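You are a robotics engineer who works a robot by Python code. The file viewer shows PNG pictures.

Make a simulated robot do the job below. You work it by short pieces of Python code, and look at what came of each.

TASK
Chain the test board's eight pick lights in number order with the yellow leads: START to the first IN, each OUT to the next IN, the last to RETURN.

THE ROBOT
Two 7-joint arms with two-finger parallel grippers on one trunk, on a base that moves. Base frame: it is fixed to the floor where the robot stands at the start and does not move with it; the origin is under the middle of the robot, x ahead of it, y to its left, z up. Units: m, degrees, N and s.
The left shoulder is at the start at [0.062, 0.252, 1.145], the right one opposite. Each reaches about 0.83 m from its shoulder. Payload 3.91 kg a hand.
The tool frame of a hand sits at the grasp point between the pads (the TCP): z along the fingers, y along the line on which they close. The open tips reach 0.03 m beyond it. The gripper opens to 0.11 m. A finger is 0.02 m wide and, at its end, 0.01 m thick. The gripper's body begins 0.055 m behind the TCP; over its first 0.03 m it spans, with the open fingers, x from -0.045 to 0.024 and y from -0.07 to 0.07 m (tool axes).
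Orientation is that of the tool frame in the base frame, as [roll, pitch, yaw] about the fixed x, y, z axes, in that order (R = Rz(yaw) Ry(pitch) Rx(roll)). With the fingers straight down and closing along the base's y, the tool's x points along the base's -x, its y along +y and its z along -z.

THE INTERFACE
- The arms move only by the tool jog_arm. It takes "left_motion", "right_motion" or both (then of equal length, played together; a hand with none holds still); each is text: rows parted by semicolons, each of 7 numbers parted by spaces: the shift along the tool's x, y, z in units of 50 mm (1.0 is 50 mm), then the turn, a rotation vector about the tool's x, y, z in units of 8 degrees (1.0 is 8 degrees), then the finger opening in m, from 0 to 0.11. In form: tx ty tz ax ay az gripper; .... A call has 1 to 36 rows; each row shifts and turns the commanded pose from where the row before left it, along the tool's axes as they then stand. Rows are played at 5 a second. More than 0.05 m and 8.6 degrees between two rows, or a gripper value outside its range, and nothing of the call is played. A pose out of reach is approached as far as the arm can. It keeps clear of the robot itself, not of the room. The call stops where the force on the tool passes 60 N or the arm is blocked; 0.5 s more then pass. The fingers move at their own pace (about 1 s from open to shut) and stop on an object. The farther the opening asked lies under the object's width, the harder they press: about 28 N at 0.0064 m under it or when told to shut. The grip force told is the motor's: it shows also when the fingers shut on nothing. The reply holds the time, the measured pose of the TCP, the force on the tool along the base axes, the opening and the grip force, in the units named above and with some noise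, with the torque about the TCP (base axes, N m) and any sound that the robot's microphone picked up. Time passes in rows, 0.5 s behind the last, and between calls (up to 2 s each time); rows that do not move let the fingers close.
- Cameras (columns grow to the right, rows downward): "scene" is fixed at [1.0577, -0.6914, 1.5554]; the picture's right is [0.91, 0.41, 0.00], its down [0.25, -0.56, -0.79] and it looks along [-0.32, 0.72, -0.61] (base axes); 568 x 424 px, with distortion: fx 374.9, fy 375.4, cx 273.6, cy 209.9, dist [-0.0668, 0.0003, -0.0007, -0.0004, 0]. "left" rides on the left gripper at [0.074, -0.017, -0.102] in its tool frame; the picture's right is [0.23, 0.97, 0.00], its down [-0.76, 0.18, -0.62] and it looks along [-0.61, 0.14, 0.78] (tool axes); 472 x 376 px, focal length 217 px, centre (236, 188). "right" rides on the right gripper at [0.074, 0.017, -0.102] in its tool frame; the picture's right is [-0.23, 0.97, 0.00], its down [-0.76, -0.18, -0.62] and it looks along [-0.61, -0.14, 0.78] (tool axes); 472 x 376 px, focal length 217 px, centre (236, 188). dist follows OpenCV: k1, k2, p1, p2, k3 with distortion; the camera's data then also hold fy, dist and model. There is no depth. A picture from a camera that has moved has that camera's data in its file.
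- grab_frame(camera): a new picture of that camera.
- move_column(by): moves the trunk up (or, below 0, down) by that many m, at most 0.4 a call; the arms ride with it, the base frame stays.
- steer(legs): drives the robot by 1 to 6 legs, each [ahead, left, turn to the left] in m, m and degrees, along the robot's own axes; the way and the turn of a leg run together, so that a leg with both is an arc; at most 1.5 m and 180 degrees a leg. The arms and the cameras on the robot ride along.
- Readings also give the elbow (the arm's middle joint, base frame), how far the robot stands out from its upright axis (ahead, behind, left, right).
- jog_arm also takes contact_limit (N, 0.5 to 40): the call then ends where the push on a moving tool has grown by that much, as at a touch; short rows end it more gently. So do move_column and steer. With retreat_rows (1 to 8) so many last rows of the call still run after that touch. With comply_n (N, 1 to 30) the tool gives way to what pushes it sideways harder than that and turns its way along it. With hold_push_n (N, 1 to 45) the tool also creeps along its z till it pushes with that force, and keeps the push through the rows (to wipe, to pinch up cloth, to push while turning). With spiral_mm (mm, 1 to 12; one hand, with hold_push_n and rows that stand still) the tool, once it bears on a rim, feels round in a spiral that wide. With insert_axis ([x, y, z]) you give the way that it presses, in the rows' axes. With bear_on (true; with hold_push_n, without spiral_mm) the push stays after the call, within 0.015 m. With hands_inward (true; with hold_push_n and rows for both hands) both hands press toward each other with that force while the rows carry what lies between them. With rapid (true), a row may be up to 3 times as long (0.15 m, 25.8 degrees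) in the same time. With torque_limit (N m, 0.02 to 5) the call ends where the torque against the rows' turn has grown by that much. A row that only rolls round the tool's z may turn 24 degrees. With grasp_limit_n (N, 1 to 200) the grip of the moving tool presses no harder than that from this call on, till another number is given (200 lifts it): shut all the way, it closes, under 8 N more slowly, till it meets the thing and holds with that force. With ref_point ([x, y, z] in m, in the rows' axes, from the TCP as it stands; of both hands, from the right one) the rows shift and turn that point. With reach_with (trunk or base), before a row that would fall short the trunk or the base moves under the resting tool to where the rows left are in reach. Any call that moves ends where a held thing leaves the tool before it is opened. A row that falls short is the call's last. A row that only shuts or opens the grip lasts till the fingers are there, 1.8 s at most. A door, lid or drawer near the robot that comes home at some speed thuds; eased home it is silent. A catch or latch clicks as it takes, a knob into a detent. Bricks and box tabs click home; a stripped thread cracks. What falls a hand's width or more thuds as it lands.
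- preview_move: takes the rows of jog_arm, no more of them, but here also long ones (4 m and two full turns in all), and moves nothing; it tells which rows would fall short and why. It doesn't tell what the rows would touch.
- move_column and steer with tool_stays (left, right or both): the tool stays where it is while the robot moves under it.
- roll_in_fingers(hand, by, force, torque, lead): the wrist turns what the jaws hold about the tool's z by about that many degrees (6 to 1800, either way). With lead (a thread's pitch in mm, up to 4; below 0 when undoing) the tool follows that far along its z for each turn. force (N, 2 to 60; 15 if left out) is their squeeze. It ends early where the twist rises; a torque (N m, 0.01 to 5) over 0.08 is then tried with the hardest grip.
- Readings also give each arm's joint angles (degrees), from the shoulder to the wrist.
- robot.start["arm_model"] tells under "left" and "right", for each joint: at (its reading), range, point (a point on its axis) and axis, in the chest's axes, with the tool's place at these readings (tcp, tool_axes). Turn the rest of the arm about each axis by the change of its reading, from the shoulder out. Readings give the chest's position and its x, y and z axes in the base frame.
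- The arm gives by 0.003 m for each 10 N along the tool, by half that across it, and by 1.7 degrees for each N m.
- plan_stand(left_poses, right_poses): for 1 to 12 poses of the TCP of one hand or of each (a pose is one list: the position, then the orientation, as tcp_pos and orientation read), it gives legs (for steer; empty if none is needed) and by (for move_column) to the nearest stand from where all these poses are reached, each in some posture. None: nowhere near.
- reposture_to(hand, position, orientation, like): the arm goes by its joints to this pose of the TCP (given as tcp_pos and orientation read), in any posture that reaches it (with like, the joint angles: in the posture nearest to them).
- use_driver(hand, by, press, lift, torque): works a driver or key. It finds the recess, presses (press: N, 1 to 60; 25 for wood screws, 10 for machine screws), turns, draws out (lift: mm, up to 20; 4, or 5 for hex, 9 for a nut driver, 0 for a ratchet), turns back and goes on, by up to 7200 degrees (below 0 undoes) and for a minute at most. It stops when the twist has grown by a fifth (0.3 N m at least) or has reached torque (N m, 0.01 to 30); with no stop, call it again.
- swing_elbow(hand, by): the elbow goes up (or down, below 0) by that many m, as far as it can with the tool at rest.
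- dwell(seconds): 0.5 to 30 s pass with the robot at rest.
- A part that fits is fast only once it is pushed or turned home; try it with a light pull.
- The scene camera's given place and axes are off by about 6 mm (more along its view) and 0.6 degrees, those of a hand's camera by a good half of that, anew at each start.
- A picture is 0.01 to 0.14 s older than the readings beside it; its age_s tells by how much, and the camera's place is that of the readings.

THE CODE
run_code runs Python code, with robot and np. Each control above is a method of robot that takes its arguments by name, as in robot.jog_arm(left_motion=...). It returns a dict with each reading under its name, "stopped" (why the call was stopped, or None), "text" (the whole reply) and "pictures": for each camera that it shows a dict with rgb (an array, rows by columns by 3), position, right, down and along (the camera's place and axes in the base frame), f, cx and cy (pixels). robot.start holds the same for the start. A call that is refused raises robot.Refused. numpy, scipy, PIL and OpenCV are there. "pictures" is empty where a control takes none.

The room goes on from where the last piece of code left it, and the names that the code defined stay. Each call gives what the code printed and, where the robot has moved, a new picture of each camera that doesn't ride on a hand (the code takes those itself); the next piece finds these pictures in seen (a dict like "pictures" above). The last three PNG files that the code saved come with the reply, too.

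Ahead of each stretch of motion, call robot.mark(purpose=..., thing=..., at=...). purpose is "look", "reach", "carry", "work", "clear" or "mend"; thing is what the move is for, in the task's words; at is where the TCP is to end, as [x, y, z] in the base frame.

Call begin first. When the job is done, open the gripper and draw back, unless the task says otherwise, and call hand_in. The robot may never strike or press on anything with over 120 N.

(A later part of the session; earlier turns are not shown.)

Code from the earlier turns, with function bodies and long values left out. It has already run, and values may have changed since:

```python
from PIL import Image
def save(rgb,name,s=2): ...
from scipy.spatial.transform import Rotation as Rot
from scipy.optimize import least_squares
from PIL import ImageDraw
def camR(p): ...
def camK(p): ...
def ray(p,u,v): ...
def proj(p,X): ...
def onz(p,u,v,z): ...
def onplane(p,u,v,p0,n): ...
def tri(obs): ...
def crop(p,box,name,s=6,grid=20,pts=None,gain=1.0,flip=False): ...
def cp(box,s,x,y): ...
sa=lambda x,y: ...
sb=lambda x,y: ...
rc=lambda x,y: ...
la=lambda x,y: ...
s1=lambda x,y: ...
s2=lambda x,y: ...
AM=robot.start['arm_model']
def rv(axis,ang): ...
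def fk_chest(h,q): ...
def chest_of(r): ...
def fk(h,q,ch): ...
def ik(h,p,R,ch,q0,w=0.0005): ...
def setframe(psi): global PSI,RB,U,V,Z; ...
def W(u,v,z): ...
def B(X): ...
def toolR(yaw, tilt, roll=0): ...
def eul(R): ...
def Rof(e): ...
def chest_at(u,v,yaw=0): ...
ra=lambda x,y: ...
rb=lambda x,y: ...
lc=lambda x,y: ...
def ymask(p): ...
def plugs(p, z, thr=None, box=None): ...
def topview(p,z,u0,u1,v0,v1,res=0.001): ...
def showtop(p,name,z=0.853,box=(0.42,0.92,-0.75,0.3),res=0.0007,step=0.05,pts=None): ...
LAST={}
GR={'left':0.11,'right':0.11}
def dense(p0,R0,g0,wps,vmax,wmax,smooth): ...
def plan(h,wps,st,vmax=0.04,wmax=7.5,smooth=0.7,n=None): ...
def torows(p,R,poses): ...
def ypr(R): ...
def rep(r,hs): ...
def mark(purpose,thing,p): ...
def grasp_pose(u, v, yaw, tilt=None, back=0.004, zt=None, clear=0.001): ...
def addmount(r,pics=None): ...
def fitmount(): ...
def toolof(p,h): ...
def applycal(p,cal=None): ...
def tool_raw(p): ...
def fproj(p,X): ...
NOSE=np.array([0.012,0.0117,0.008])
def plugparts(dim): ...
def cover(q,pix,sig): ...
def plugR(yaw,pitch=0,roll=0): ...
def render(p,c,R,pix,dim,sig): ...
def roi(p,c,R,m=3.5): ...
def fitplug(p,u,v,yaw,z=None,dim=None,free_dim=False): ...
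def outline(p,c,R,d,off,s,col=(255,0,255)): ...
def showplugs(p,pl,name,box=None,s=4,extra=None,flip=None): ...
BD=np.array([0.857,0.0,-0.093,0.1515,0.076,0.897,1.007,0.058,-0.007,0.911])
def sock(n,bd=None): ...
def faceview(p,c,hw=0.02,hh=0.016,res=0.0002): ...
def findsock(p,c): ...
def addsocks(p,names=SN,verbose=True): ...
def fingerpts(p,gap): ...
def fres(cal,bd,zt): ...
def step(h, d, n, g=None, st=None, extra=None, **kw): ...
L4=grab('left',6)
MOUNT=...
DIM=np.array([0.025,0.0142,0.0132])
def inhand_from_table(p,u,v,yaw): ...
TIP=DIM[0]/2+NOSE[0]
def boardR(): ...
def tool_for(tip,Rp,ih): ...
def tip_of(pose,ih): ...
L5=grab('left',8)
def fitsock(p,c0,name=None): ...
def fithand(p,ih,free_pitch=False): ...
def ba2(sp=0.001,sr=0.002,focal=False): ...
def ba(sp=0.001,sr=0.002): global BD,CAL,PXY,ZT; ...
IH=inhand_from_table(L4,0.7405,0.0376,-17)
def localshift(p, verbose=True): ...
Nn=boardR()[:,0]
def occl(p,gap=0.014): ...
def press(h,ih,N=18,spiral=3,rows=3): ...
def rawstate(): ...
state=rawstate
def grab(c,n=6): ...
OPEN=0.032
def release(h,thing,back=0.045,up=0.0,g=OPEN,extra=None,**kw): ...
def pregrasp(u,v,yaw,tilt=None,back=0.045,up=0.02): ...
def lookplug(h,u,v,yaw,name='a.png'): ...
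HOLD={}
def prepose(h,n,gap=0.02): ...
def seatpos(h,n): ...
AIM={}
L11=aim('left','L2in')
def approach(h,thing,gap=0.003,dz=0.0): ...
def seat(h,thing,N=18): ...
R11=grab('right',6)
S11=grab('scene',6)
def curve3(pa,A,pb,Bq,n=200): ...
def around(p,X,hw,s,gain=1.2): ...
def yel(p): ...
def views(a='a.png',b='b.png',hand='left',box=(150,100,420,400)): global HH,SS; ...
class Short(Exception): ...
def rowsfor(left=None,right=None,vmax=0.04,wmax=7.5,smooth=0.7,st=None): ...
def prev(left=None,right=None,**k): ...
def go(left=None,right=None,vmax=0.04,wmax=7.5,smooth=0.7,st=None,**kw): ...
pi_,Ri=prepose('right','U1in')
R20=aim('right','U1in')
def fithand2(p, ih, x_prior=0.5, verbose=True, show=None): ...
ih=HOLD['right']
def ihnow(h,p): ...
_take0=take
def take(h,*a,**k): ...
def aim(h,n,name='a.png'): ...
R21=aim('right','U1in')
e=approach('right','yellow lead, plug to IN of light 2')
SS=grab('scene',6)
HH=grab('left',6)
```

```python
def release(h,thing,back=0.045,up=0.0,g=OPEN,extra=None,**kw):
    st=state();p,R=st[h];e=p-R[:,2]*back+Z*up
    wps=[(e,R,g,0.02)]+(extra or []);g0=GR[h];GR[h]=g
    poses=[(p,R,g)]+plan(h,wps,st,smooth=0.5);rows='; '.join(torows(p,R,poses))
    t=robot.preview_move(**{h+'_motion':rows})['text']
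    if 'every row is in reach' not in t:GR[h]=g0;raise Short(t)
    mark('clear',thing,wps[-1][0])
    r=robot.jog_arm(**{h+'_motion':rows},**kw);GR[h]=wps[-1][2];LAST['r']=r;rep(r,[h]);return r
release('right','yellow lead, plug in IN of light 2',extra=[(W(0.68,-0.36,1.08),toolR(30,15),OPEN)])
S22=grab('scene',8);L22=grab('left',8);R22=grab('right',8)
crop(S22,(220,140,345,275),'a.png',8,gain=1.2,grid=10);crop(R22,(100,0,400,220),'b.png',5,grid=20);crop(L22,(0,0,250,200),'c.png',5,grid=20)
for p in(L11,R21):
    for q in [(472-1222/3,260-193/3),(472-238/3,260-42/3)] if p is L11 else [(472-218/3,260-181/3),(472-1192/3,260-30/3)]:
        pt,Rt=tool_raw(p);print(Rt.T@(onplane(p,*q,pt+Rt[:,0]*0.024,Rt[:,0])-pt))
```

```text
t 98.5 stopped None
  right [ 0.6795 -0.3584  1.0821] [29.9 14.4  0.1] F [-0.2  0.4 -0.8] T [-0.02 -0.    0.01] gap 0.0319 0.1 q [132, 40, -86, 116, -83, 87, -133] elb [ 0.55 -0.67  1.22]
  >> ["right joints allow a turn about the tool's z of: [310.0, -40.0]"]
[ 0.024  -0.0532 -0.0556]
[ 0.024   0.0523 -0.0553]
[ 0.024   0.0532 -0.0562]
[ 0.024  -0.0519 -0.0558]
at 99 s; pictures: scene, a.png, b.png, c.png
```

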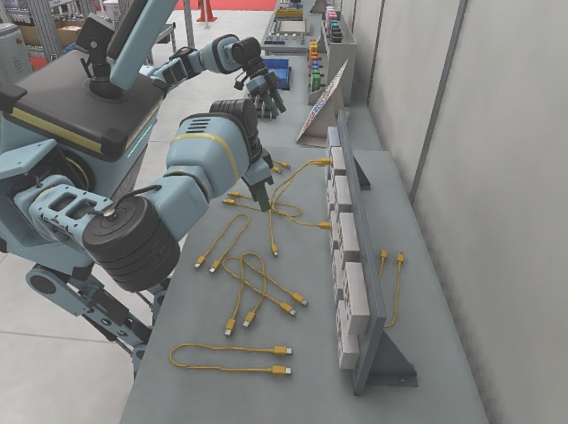

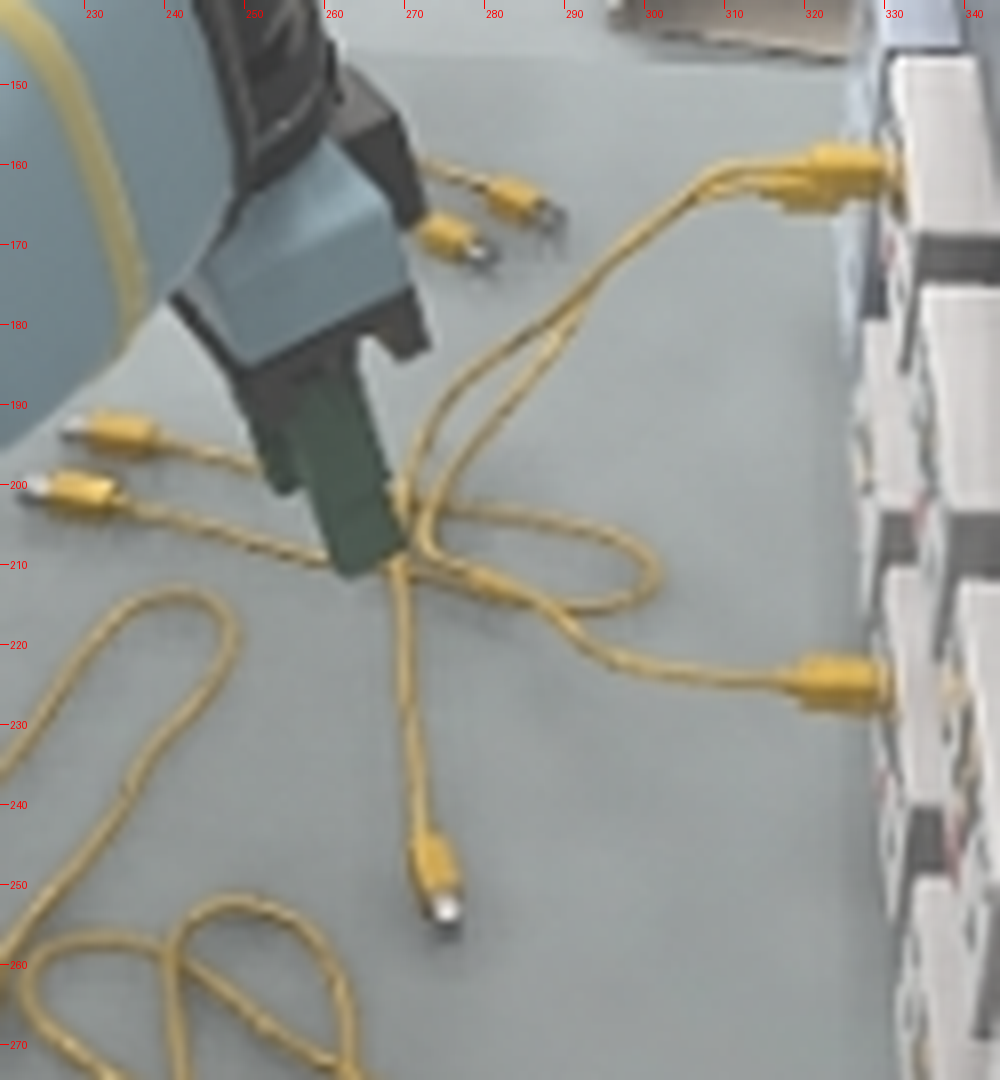

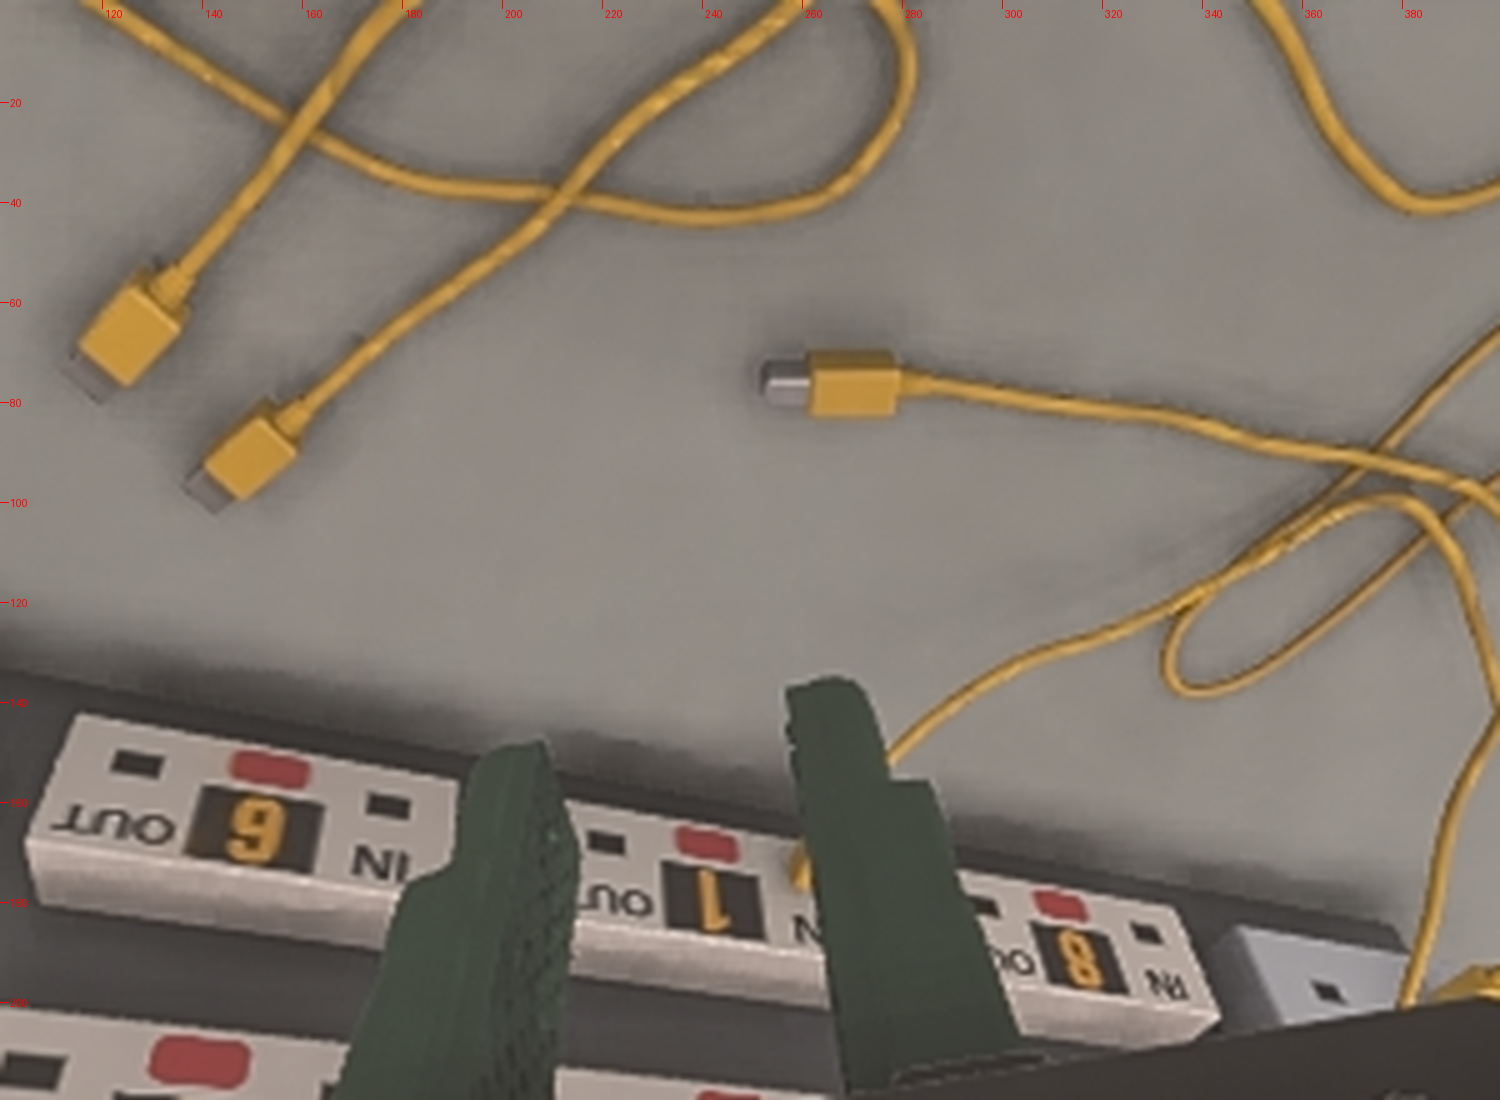

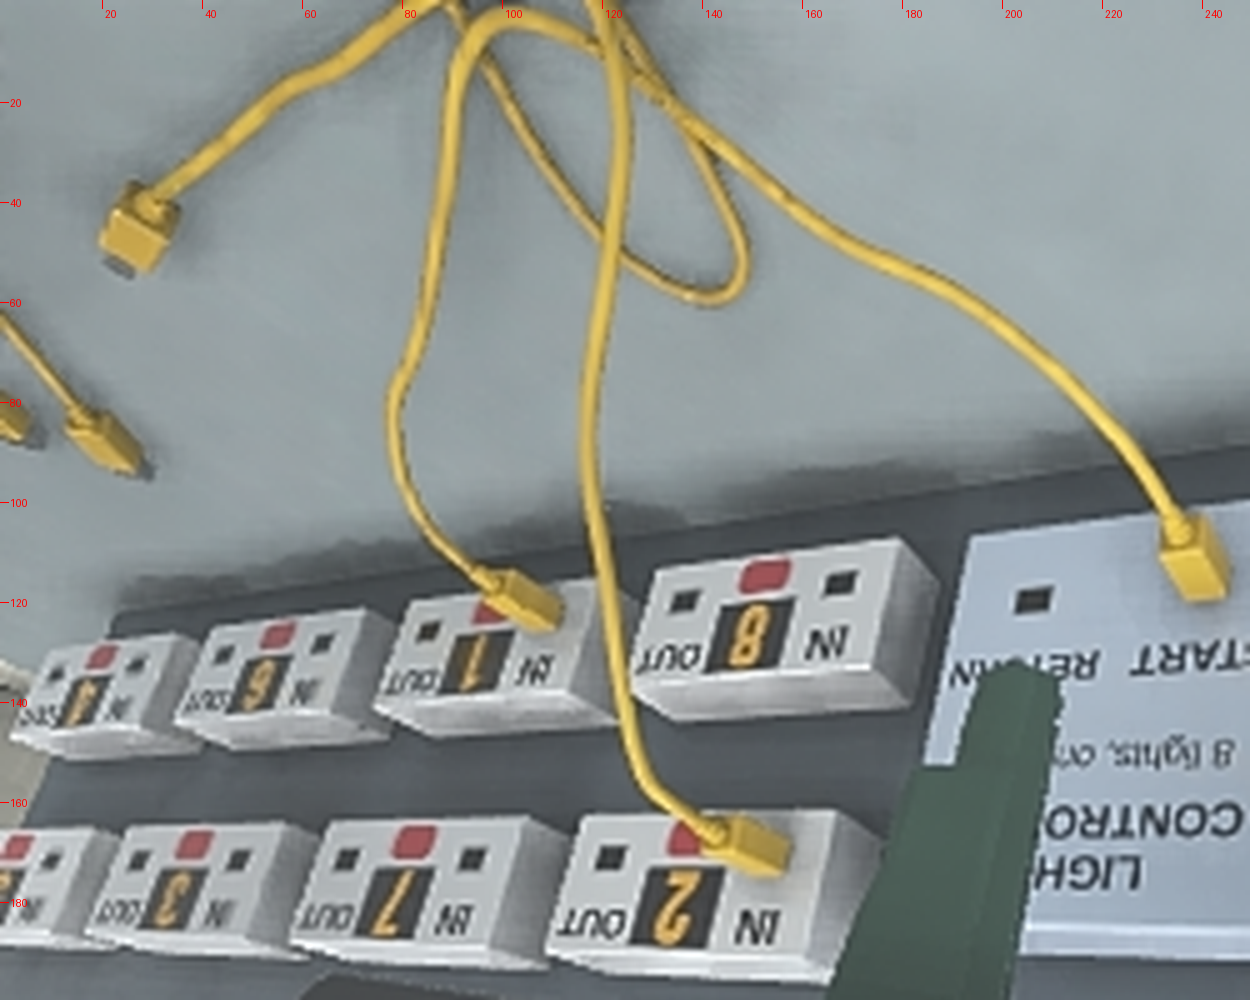

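```python
def boxlines(p,pose,lo,hi,d,off,s,col):
    pt,Rt=pose;C=np.array([[x,y,z] for x in(lo[0],hi[0]) for y in(lo[1],hi[1]) for z in(lo[2],hi[2])]);q=(fproj(p,pt+C@Rt.T)-off+.5)*s
    for i in range(8):
        for j in(1,2,4):
            if i&j==0:d.line([tuple(q[i]),tuple(q[i|j])],fill=col)
def showhand(p,pose,box,s,name):
    crop(p,box,name,s,grid=0,gain=1.3);im=Image.open(name);d=ImageDraw.Draw(im)
    boxlines(p,pose,(-0.024,-0.053,-0.09),(0.024,0.053,-0.055),d,np.array(box[:2]),s,(255,0,0))
    boxlines(p,pose,(-0.04,-0.04,-0.22),(0.04,0.04,-0.13),d,np.array(box[:2]),s,(0,255,0));im.save(name)
showhand(R11,(W(0.8244,-0.2439,0.9312),toolR(0.6,42.6,0.7)),(230,20,400,140),7,'a.png')
showhand(S22,state()['right'],(190,80,300,220),8,'b.png')
showhand(S11,(W(0.8244,-0.2439,0.9312),toolR(0.6,42.6,0.7)),(230,125,340,240),9,'c.png')
```

```text
at 99 s; pictures: a.png, b.png, c.png
```

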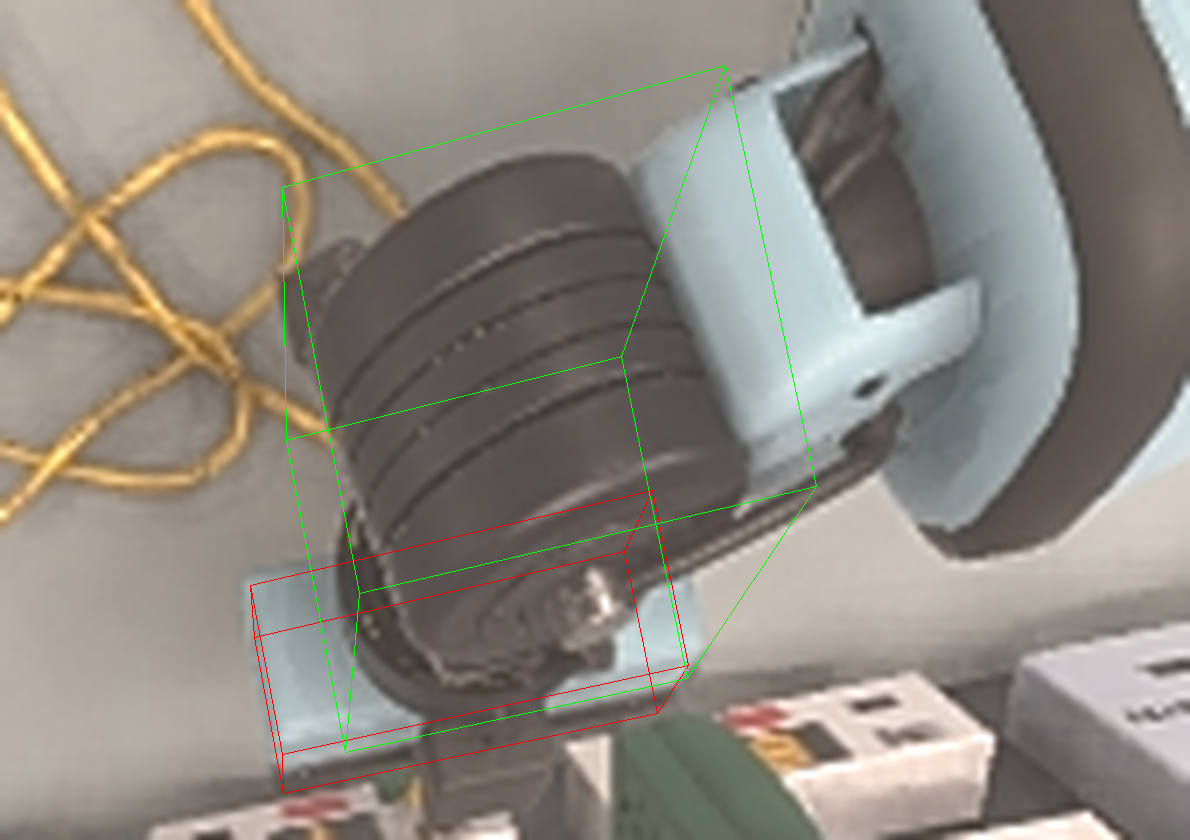

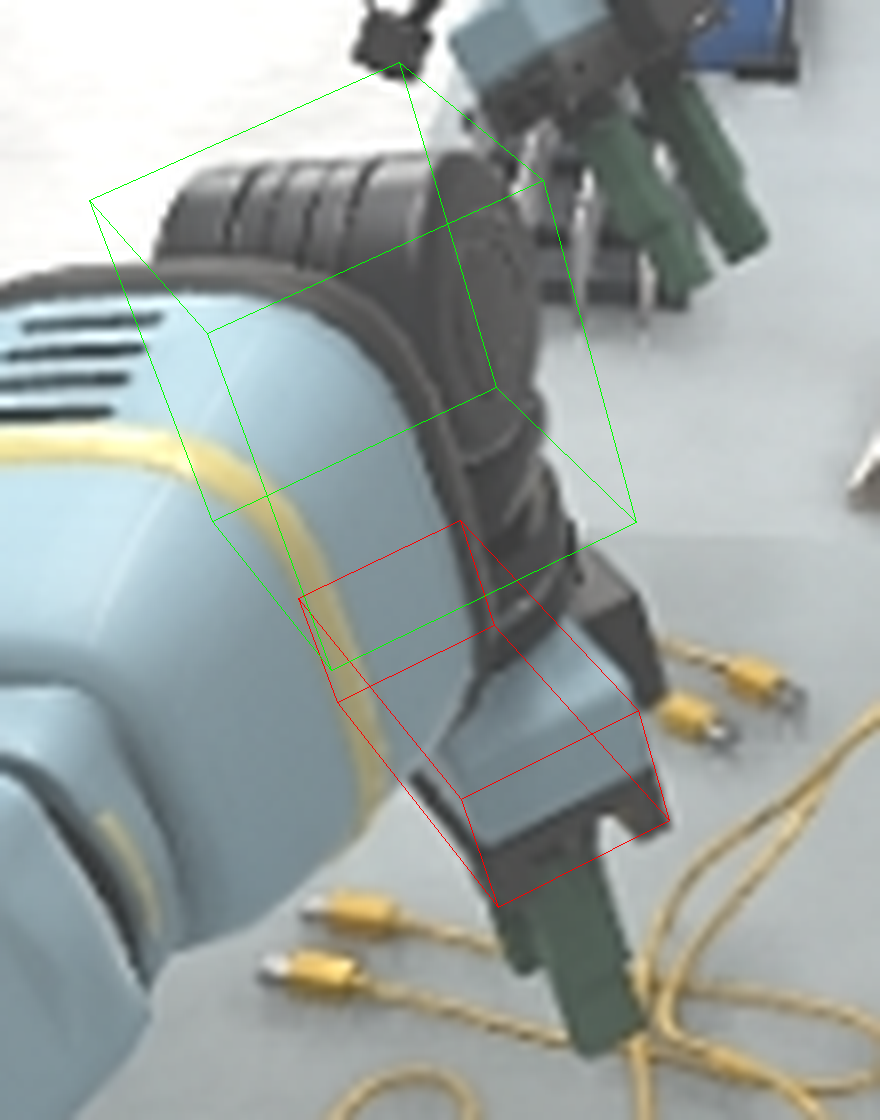

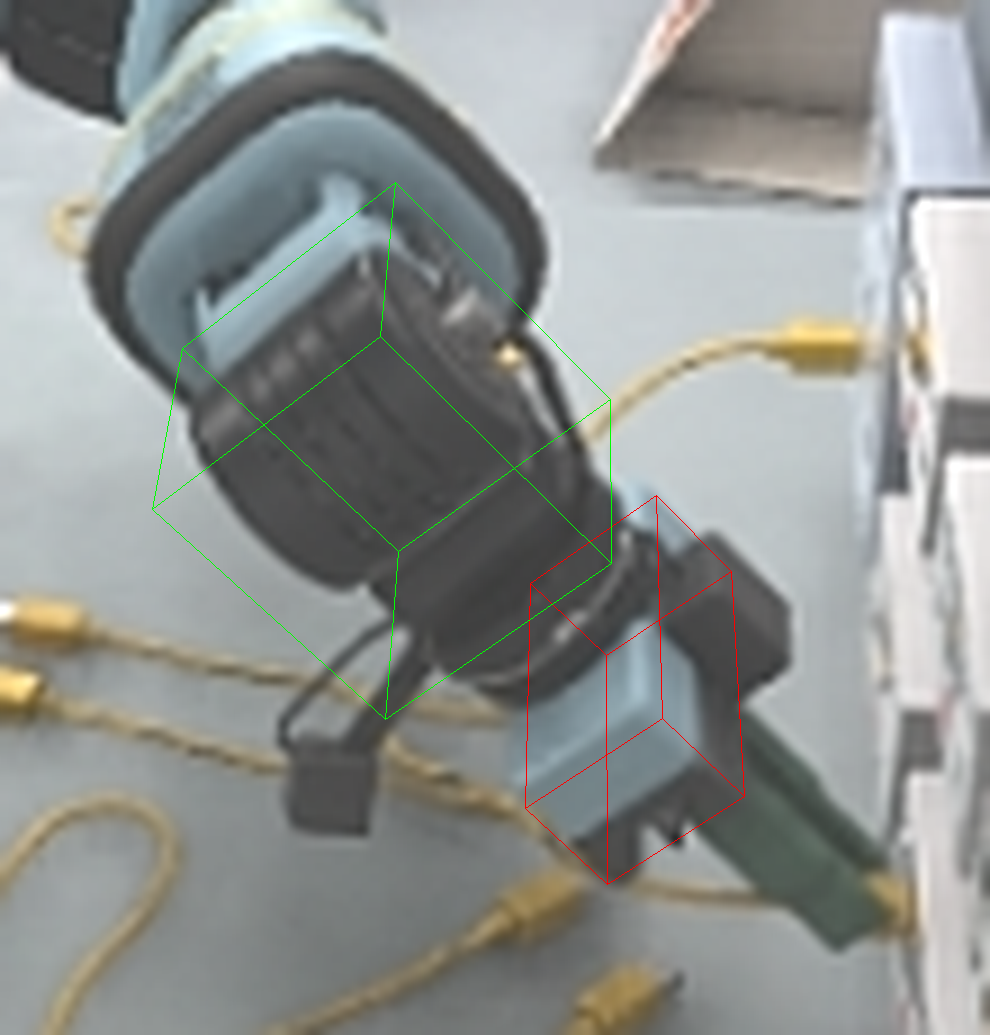

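```python
DIM0=np.array([0.025,0.0142,0.0132]);NOSE0=np.array([0.012,0.0117,0.008]);ROLL=0
def side(roll):
    global DIM,NOSE,ROLL
    ROLL=roll;o=[0,2,1] if roll else [0,1,2];DIM=DIM0[o];NOSE=NOSE0[o]
def boardR(): return plugR(np.degrees(BD[1]))@rv([1,0,0],np.radians(ROLL))
def prepose(h,n,gap=0.02):
    Rp=boardR();return tool_for(sock(n)+Rp@np.array([-gap,0.0015 if h=='left' else -0.0015,-0.002])+(Z*0.003 if ROLL else 0),Rp,HOLD[h])
for k,px,yw in[('G1',(130,333),-40),('G2',(250,458),-43)]:
    X=B(onz(R22,*cp((100,0),5,*px),0.85));print(k,fitplug(R22,X[0],X[1],yw))
side(90)
X=B(onz(R22,*cp((100,0),5,853,388),0.85));xE,e=fitplug(R22,X[0],X[1],-75);print('E2',xE,e,fitplug(L22,*xE))
HOLD['right']=(np.array([0.002,0,0.030]),IH[1])
pf,Rf=tool_for(sock('L2out')+Nn*0.011,boardR(),HOLD['right'])
print('housing',[B(pf+Rf@np.array([x,-0.054,z])).round(3).tolist() for x in(-0.024,0.024) for z in(-0.055,-0.09)],'cam',B(pf+Rf@MOUNT['right'][0]),'wrist',B(pf-Rf[:,2]*0.19))
pre,Rg,pg=pregrasp(*xE,back=0.04,up=0.03);pi_,Ri=prepose('right','L2out')
st=state()
poses=[(pre,Rg,OPEN),(pg,Rg,OPEN),(pg+Z*0.08,Rg,0),(pi_-Nn*0.03+Z*0.03,Ri,0),(pi_,Ri,0),(pf,Rf,0)]
print(robot.preview_move(right_motion='; '.join(torows(*st['right'],poses)))['text'])
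ch=chest_of(LAST['r']);q=np.array(LAST['r']['right_joint angles'],float)
for p_,R_,g in poses:
    q,e=ik('right',p_,R_,ch,q);print(q.round(0),round(e,3),B(fk('right',q,ch)[2][3]).round(2))
showtop(R22,'a.png',z=0.845,box=(0.6,0.88,-0.56,-0.05),res=0.0005)
```

```text
G1 (array([  0.7517,  -0.4751, -36.0928]), 0.064)
G2 (array([  0.7788,  -0.4448, -38.1057]), 0.064)
E2 [  0.7127  -0.2825 -74.8144] 0.066 (array([  0.7128,  -0.2845, -76.7992]), 0.1)
housing [[0.801, -0.397, 0.851], [0.776, -0.422, 0.851], [0.768, -0.363, 0.851], [0.743, -0.387, 0.851]] cam [ 0.6995 -0.3599  0.9221] wrist [ 0.6881 -0.4747  0.9051]
right hand would fall short: row 4, 5, 6 (row 4: joint 5 at its end (1 is at the shoulder); short by 0.034 m and 39.0 degrees; another posture of the arm reaches the last pose; with reach_with the robot looks for a place from which the rows are in reach)
[ 119.  -10. -109.   76.  -98.  114.  -22.] 0.0 [ 0.61 -0.4   1.15]
[ 115.   -7. -113.   76. -102.  109.  -21.] 0.0 [ 0.61 -0.41  1.12]
[ 122.   -5. -108.   81.  -97.  115.  -22.] 0.0 [ 0.61 -0.42  1.17]
[  50.   42.  -44.  114. -160.    9.  -64.] 0.0 [ 0.41 -0.69  0.91]
[  54.   40.  -49.  104. -159.    3.  -65.] 0.0 [ 0.43 -0.68  0.91]
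[  60.   39.  -53.   97. -158.   -0.  -63.] 0.0 [ 0.45 -0.67  0.93]
at 99 s; pictures: scene, a.png
```

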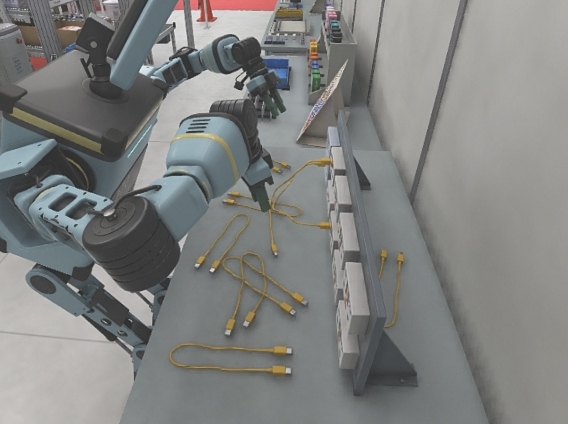

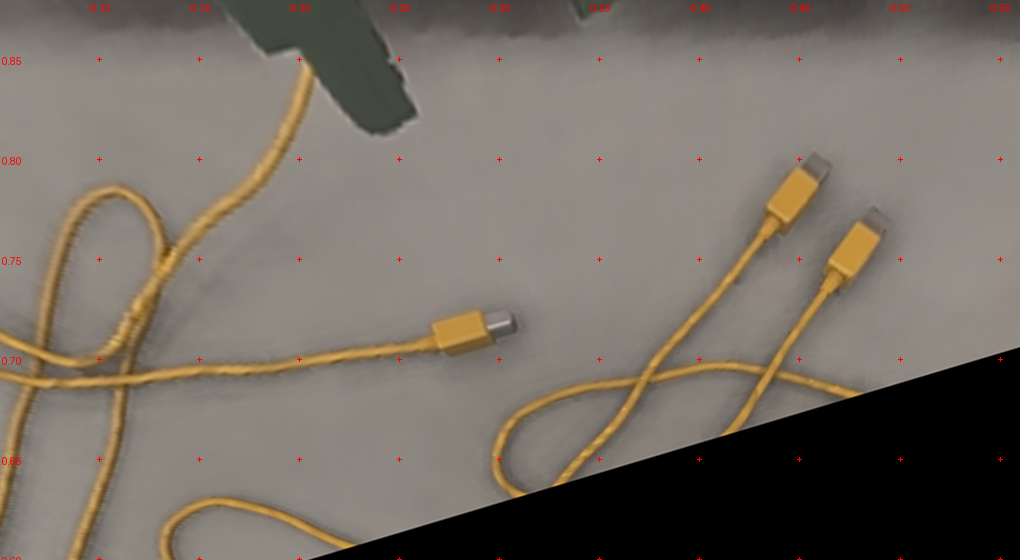

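```python
def ik_e(h,p,R,ch,q0,ez):
    rg=np.array(AM[h]['range']);q0=np.clip(q0,rg[:,0]+1,rg[:,1]-1)
    def f(q):
        pp,RR,pts=fk(h,q,ch)
        return np.r_[(pp-p)*10,Rot.from_matrix(RR@R.T).as_rotvec()*2,(pts[3][2]-ez)*3]
    s=least_squares(f,q0,bounds=(rg[:,0],rg[:,1]),max_nfev=80)
    return s.x,np.linalg.norm(s.fun[:6])
for ez in(1.0,1.05,1.1,1.14):
    for q0 in([100,50,-100,100,-80,-35,-140],[100,50,-100,100,-80,-35,20],[100,50,-100,100,100,35,40]):
        q,e=ik_e('right',pf,Rf,ch,np.array(q0,float),ez);print(ez,q.round(0),round(e,3),B(fk('right',q,ch)[2][3]).round(2))
```

```text
1.0 [  81.   45.  -84.   97.  -84.  -18. -122.] 0.0 [ 0.5 -0.7  1. ]
1.0 [  81.   45.  -84.   97.  -84.  -18. -122.] 0.0 [ 0.5 -0.7  1. ]
1.0 [ 81.  45. -84.  97.  96.  18.  58.] 0.0 [ 0.5 -0.7  1. ]
1.05 [  97.   44. -105.   97.  -78.  -30. -117.] 0.0 [ 0.53 -0.69  1.05]
1.05 [  97.   44. -105.   97.  -78.  -30. -117.] 0.0 [ 0.53 -0.69  1.05]
1.05 [  97.   44. -105.   97.  102.   30.   63.] 0.0 [ 0.53 -0.69  1.05]
1.1 [ 111.   39. -126.   97.  -73.  -42. -112.] 0.0 [ 0.55 -0.67  1.1 ]
1.1 [ 111.   39. -126.   97.  -73.  -42. -112.] 0.0 [ 0.55 -0.67  1.1 ]
1.1 [ 111.   39. -126.   97.  107.   42.   68.] 0.0 [ 0.55 -0.67  1.1 ]
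1.14 [ 120.   32. -142.   97.  -67.  -53. -107.] 0.0 [ 0.58 -0.64  1.14]
1.14 [ 120.   32. -142.   97.  -67.  -53. -107.] 0.0 [ 0.58 -0.64  1.14]
1.14 [ 120.   32. -142.   97.  113.   53.   73.] 0.0 [ 0.58 -0.64  1.14]
at 99 s; pictures: none, as the robot has not moved
```

```python
def jpath(h,qa,qb,n,ch):
    return [fk(h,qa+(qb-qa)*s,ch)[:2] for s in np.linspace(0,1,n+1)[1:]]
def flipposes(p_lift,R_lift,p_end,R_end,qa,ez,n=14):
    qa,_=ik('right',p_lift,R_lift,ch,qa);qb,_=ik_e('right',p_end,R_end,ch,np.array([100,50,-100,100,-80,-35,-120.]),ez)
    return qa,qb,jpath('right',qa,qb,n,ch)
for ez in(1.05,1.1,1.14):
    qa,qb,ps=flipposes(pg+Z*0.08,Rg,pi_-Nn*0.03+Z*0.04,Ri,np.array([122,-5,-108,81,-97,115,-22.]),ez)
    poses=[(pre,Rg,OPEN),(pg,Rg,OPEN),(pg+Z*0.08,Rg,0)]+[(p_,R_,0) for p_,R_ in ps]+[(pi_,Ri,0),(pf,Rf,0)]
    print(ez,qb.round(0),robot.preview_move(right_motion='; '.join(torows(*st['right'],poses)))['text'])
    print(np.array([B(p_+R_@HOLD['right'][0]) for p_,R_ in ps]).round(3).T)
```

```text
1.05 [  93.   53.  -98.  115.  -61.  -28. -141.] every row is in reach
[[ 0.706  0.695  0.684  0.673  0.666  0.663  0.665  0.673  0.686  0.704  0.724  0.746  0.766  0.783]
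 [-0.274 -0.26  -0.244 -0.225 -0.207 -0.191 -0.18  -0.174 -0.175 -0.185 -0.205 -0.233 -0.271 -0.317]
 [ 0.888  0.856  0.834  0.82   0.816  0.819  0.829  0.843  0.861  0.881  0.9    0.918  0.934  0.947]]
1.1 [ 109.   50. -118.  115.  -62.  -38. -131.] every row is in reach
[[ 0.712  0.707  0.7    0.693  0.688  0.685  0.686  0.692  0.702  0.716  0.733  0.751  0.768  0.783]
 [-0.277 -0.268 -0.255 -0.241 -0.226 -0.212 -0.201 -0.194 -0.193 -0.2   -0.216 -0.24  -0.274 -0.317]
 [ 0.89   0.859  0.836  0.82   0.812  0.812  0.818  0.831  0.847  0.867  0.888  0.909  0.929  0.947]]
1.14 [ 120.   44. -133.  115.  -62.  -47. -124.] every row is in reach
[[ 0.714  0.712  0.708  0.703  0.699  0.696  0.697  0.701  0.71   0.722  0.737  0.754  0.77   0.783]
 [-0.278 -0.269 -0.259 -0.246 -0.232 -0.22  -0.209 -0.202 -0.201 -0.207 -0.221 -0.244 -0.276 -0.317]
 [ 0.891  0.86   0.837  0.82   0.81   0.808  0.813  0.824  0.84   0.86   0.882  0.904  0.926  0.947]]
at 99 s; pictures: scene
```

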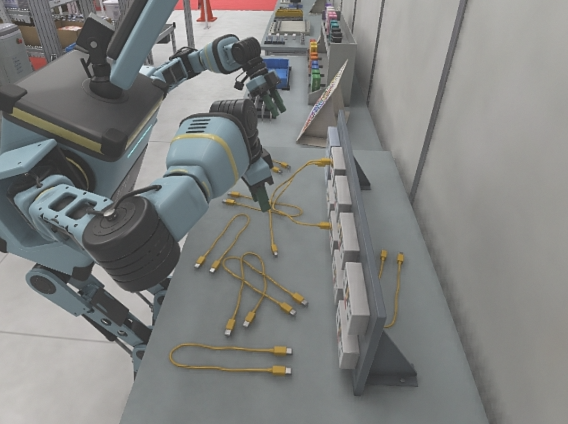

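```python
mark('reach','yellow lead, plug for OUT of light 1',pg)
r=go(right=[(pre+Z*0.05,Rg,OPEN),(pre,Rg,OPEN,0.02)])
R23,x,e=lookplug('right',*xE)
SS=grab('scene',4);crop(SS,(170,120,350,340),'b.png',4,gain=1.2)
```

```text
t 102.9 stopped None
  right [ 0.7001 -0.2354  0.9258] [-74.8  44.9  -0.1] F [-0.3  0.3 -0.2] T [ 0.01 -0.    0.01] gap 0.0319 0.0 q [128, -14, -119, 76, -86, 104, -22] elb [ 0.59 -0.38  1.19]
  >> ["right joints allow a turn about the tool's z of: [30.0, -150.0]"]
plug [  0.7113  -0.2826 -76.414 ] rms 0.078 shift mm [-1.4 -0. ]
at 103 s; pictures: scene, a.png, b.png
```

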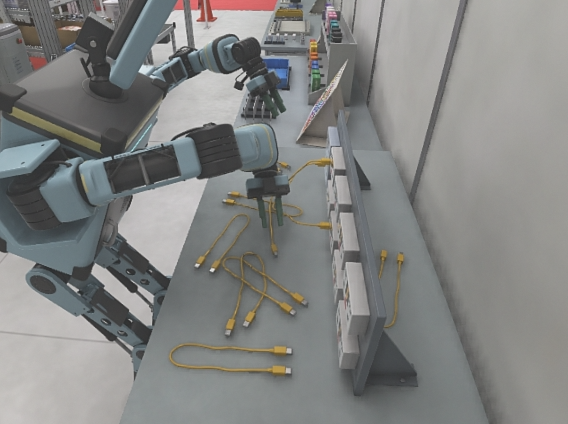

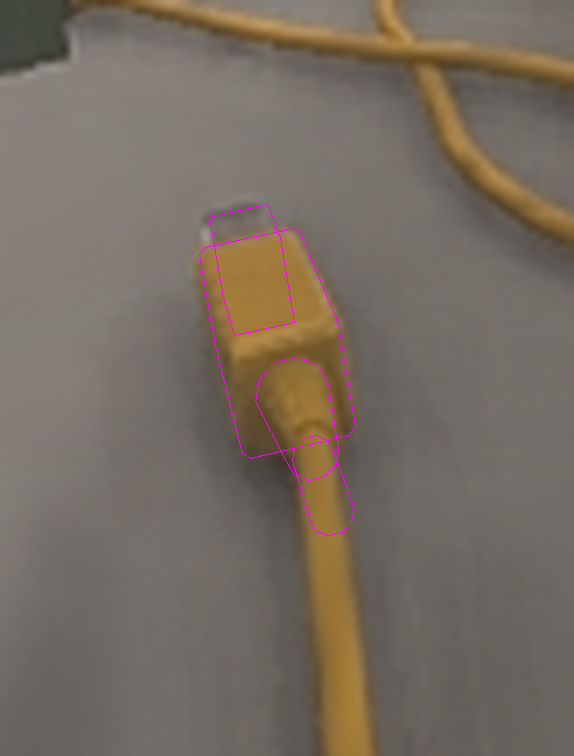

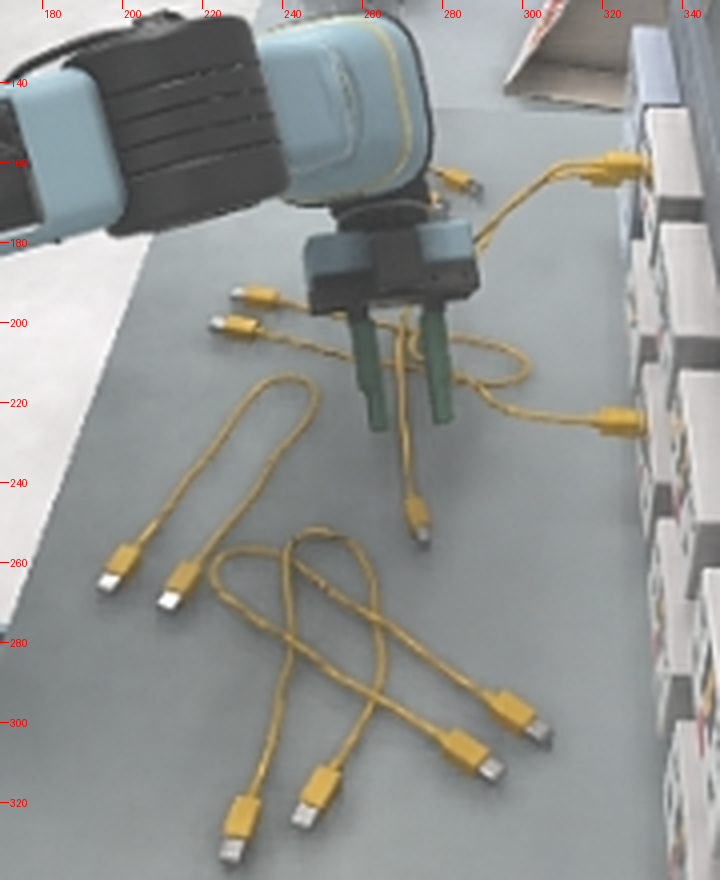

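```python
ih=take('right',x,'yellow lead, plug for OUT of light 1',back=0.0045,clear=0.0003)
def wristpath(h,q0,ch,c_path,qw_end,ez_end,R_end,ih,n):
    # the plug follows c_path(s); the wrist joints and the elbow's height run evenly
    out=[];q=q0.copy();ez0=fk(h,q0,ch)[2][3][2]
    for s in np.linspace(0,1,n+1)[1:]:
        t=s*s*(3-2*s)*0.5+s*0.5;qw=q0[4:]+(qw_end-q0[4:])*t;ez=ez0+(ez_end-ez0)*t
        def f(a):
            p,R,pts=fk(h,np.r_[a,qw],ch);return np.r_[p+R@ih[0]-c_path(t),(pts[3][2]-ez)*0.3]
        q=np.r_[least_squares(f,q[:4]).x,qw];p,R,_=fk(h,q,ch);out.append((p,R))
    return out
st=state();p0,Ra=st['right'];ch=chest_of(LAST['r'])
pl_=p0+Z*0.075;qa,_=ik('right',pl_,Ra,ch,np.array(LAST['r']['right_joint angles'],float))
pi_,Ri=prepose('right','L2out');pe=pi_-Nn*0.02+Z*0.05
for ez in(1.06,1.1,1.14):
    qb,e=ik_e('right',pe,Ri,ch,np.array([100,50,-100,100,-80,-35,-120.]),ez)
    ca,cb=pl_+Ra@ih[0],pe+Ri@ih[0]
    ps=wristpath('right',qa,ch,lambda t:ca+(cb-ca)*t+Z*0.02*np.sin(np.pi*t),qb[4:],ez,Ri,ih,12)
    wp=[(pl_,Ra,0.0,0.025)]+[(p_,R_,0.0) for p_,R_ in ps[:-1]]+[(pe,Ri,0.0)]
    print(ez,qb.round(0),prev(right=wp),prev(right=wp+[(pi_,Ri,0.0)]))
    print('lowest housing',[round(min((p_+R_@np.array([x,y,z]))[2] for x in(-.024,.024) for y in(-.054,.054) for z in(-.09,-.055)),3) for p_,R_ in ps])
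    print([ypr(R_).round(0).tolist() for p_,R_ in ps])
```

```text
t 104.9 stopped None
  right [ 0.7075 -0.2642  0.8697] [-76.2  44.9  -0.1] F [-0.3  0.6  0.2] T [-0.02 -0.    0.02] gap 0.0131 28.0 q [122, -11, -124, 76, -90, 100, -20] elb [ 0.6  -0.39  1.16]
  >> ["right joints allow a turn about the tool's z of: [190.0, -150.0]"]
plug in tool [ 0.0022 -0.0008  0.0294] yaw -79.80332476608783 -76.2 0.11
ahead of tip corner mm 5.1 corner z 0.841
1.06 [  96.   52.  -99.  113.  -60.  -27. -139.] (28, 'every row is in reach') (29, 'every row is in reach')
lowest housing [np.float64(0.991), np.float64(1.012), np.float64(1.018), np.float64(1.006), np.float64(0.99), np.float64(0.971), np.float64(0.953), np.float64(0.937), np.float64(0.924), np.float64(0.914), np.float64(0.908), np.float64(0.903)]
code11:45: RuntimeWarning: invalid value encountered in arcsin
  yaw=np.arctan2(-y[0],y[1]);roll=np.arcsin(y[2]);d=np.array([np.cos(yaw),np.sin(yaw),0])
[[-76.0, 24.0, -4.0], [-71.0, 7.0, -3.0], [-66.0, -8.0, 3.0], [-63.0, -19.0, 12.0], [-61.0, -28.0, 24.0], [-63.0, -34.0, 37.0], [-66.0, -39.0, 50.0], [-71.0, -42.0, 61.0], [-77.0, -45.0, 71.0], [-84.0, -48.0, 79.0], [-91.0, -50.0, 86.0], [99.0, 36.0, nan]]
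1.1 [ 109.   50. -115.  113.  -62.  -35. -131.] (27, 'every row is in reach') (29, 'every row is in reach')
lowest housing [np.float64(0.992), np.float64(1.012), np.float64(1.018), np.float64(1.006), np.float64(0.99), np.float64(0.972), np.float64(0.955), np.float64(0.939), np.float64(0.925), np.float64(0.915), np.float64(0.908), np.float64(0.903)]
[[-76.0, 24.0, -4.0], [-71.0, 7.0, -2.0], [-67.0, -7.0, 4.0], [-64.0, -18.0, 13.0], [-63.0, -26.0, 25.0], [-64.0, -33.0, 37.0], [-67.0, -38.0, 49.0], [-72.0, -42.0, 60.0], [-79.0, -45.0, 70.0], [-85.0, -48.0, 78.0], [-91.0, -50.0, 85.0], [101.0, 34.0, nan]]
1.14 [ 120.   45. -130.  113.  -62.  -44. -123.] (27, 'every row is in reach') (28, 'every row is in reach')
lowest housing [np.float64(0.992), np.float64(1.013), np.float64(1.017), np.float64(1.006), np.float64(0.991), np.float64(0.973), np.float64(0.955), np.float64(0.939), np.float64(0.926), np.float64(0.915), np.float64(0.908), np.float64(0.903)]
[[-76.0, 24.0, -3.0], [-72.0, 8.0, -1.0], [-67.0, -6.0, 5.0], [-65.0, -17.0, 14.0], [-64.0, -26.0, 25.0], [-66.0, -33.0, 37.0], [-70.0, -38.0, 48.0], [-75.0, -42.0, 59.0], [-81.0, -46.0, 69.0], [-88.0, -49.0, 78.0], [-93.0, -51.0, 85.0], [104.0, 31.0, nan]]
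at 105 s; pictures: scene, a.png
```

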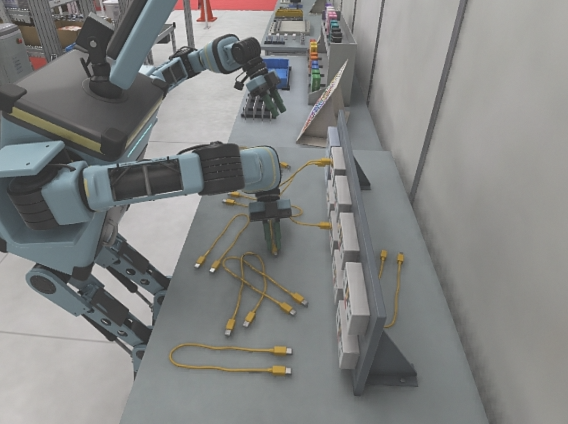

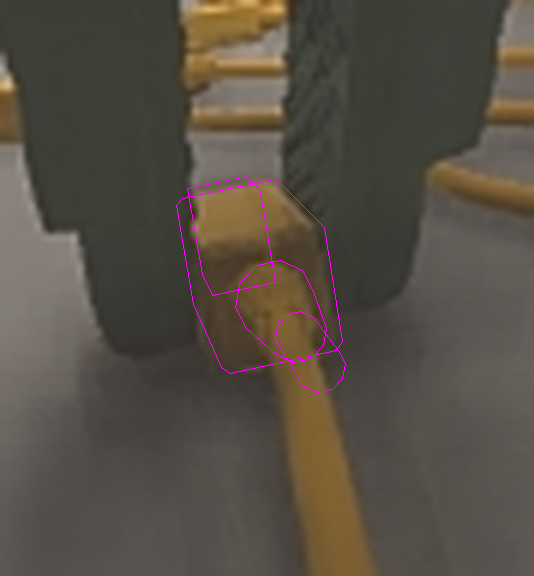

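```python
def ypr(R):
    M=RB.T@R;y=M[:,1];z=M[:,2]
    if abs(y[2])>0.9: return np.r_[z.round(3),np.degrees(np.arcsin(np.clip(y[2],-1,1))).round(1)]
    yaw=np.arctan2(-y[0],y[1]);roll=np.arcsin(y[2]);d=np.array([np.cos(yaw),np.sin(yaw),0])
    return np.round([np.degrees(yaw),np.degrees(np.arcsin(np.clip(z@d,-1,1))),np.degrees(roll)],1)
cands={}
for nm,vias in [('direct',[]),('a',[(-30,45,20),(-5,45,55)]),('b',[(-25,45,10),(0,45,45)]),('c',[(-20,45,10),(10,40,45)]),('d',[(-30,30,15),(0,30,55)]),('e',[(-30,30,10),(10,30,45)])]:
    wp=[(pl_,Ra,0.0,0.025)]
    for i,a in enumerate(vias):
        t=(i+1)/(len(vias)+1);R_=toolR(*a);wp.append((ca+(cb-ca)*t+Z*0.015-R_@ih[0],R_,0.0))
    wp.append((pe,Ri,0.0));cands[nm]=wp
    print(nm,prev(right=wp),prev(right=wp+[(pi_,Ri,0.0)])[1][:30])
```

```text
direct (22, 'right hand would fall short: row 16, 17, 18, 19, 20 (row 16: joint 5 at its end (1 is at the shoulder); short by 0.006 m and 7.0 degrees; another posture of the arm reaches the last pose; with reach_with the robot looks for a place from which the rows are in reach)') right hand would fall short: r
a (24, 'every row is in reach') every row is in reach
b (25, 'every row is in reach') every row is in reach
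c (27, 'every row is in reach') every row is in reach
d (25, 'every row is in reach') every row is in reach
e (27, 'every row is in reach') every row is in reach
at 105 s; pictures: scene
```

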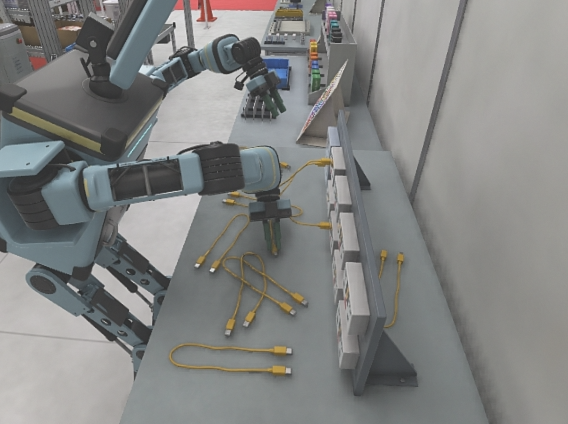

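```python
for nm in 'abcde':
    ps=plan('right',cands[nm],st);q=qa.copy();o=[]
    for p_,R_,g in ps[8:]:
        # forearm direction for an elbow 1.1 m high, against the tool's z
        w=p_-R_[:,2]*0.19
        def f(a):
            pts=fk('right',np.r_[a,q[4:]],ch)[2];return np.r_[pts[5]-w,pts[3][2]-1.13]
        q[:4]=least_squares(f,q[:4]).x;pts=fk('right',q,ch)[2];d=pts[5]-pts[4];d/=np.linalg.norm(d)
        o.append(int(np.degrees(np.arccos(d@R_[:,2]))))
    print(nm,o)
```

```text
a [113, 109, 104, 98, 90, 81, 72, 61, 51, 42, 36, 33, 34, 38, 40, 41]
b [114, 110, 106, 100, 92, 83, 72, 61, 50, 41, 34, 30, 29, 32, 37, 40, 41]
c [114, 111, 107, 102, 95, 86, 75, 64, 53, 41, 30, 22, 17, 17, 21, 29, 36, 40, 41]
d [108, 104, 98, 91, 82, 72, 61, 50, 38, 26, 17, 13, 17, 26, 35, 40, 41]
e [110, 105, 100, 93, 85, 76, 66, 55, 45, 36, 27, 18, 10, 9, 16, 26, 35, 40, 41]
at 105 s; pictures: none, as the robot has not moved
```

```python
mark('carry','yellow lead, plug to OUT of light 1',seatpos('right','L2out'))
r=go(right=cands['e'])
SS=grab('scene',4);crop(SS,(100,120,380,400),'b.png',4,gain=1.2);HH=grab('left',4);crop(HH,(0,0,300,200),'c.png',4,flip=True,grid=0)
R24=grab('right',4);crop(R24,(0,0,472,260),'a.png',3,flip=True,grid=0)
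```

```text
t 110.7 stopped None
  right [ 0.771  -0.3397  0.9574] [ 0.713  0.701  0.007 89.6  ] F [-0.1 -0.3  0. ] T [-0.02 -0.    0.03] gap 0.0131 27.7 q [53, 42, -44, 114, -157, 11, -64] elb [ 0.42 -0.69  0.92]
  >> ["right joints allow a turn about the tool's z of: [250.0, -110.0]"]
at 111 s; pictures: scene, b.png, c.png, a.png
```

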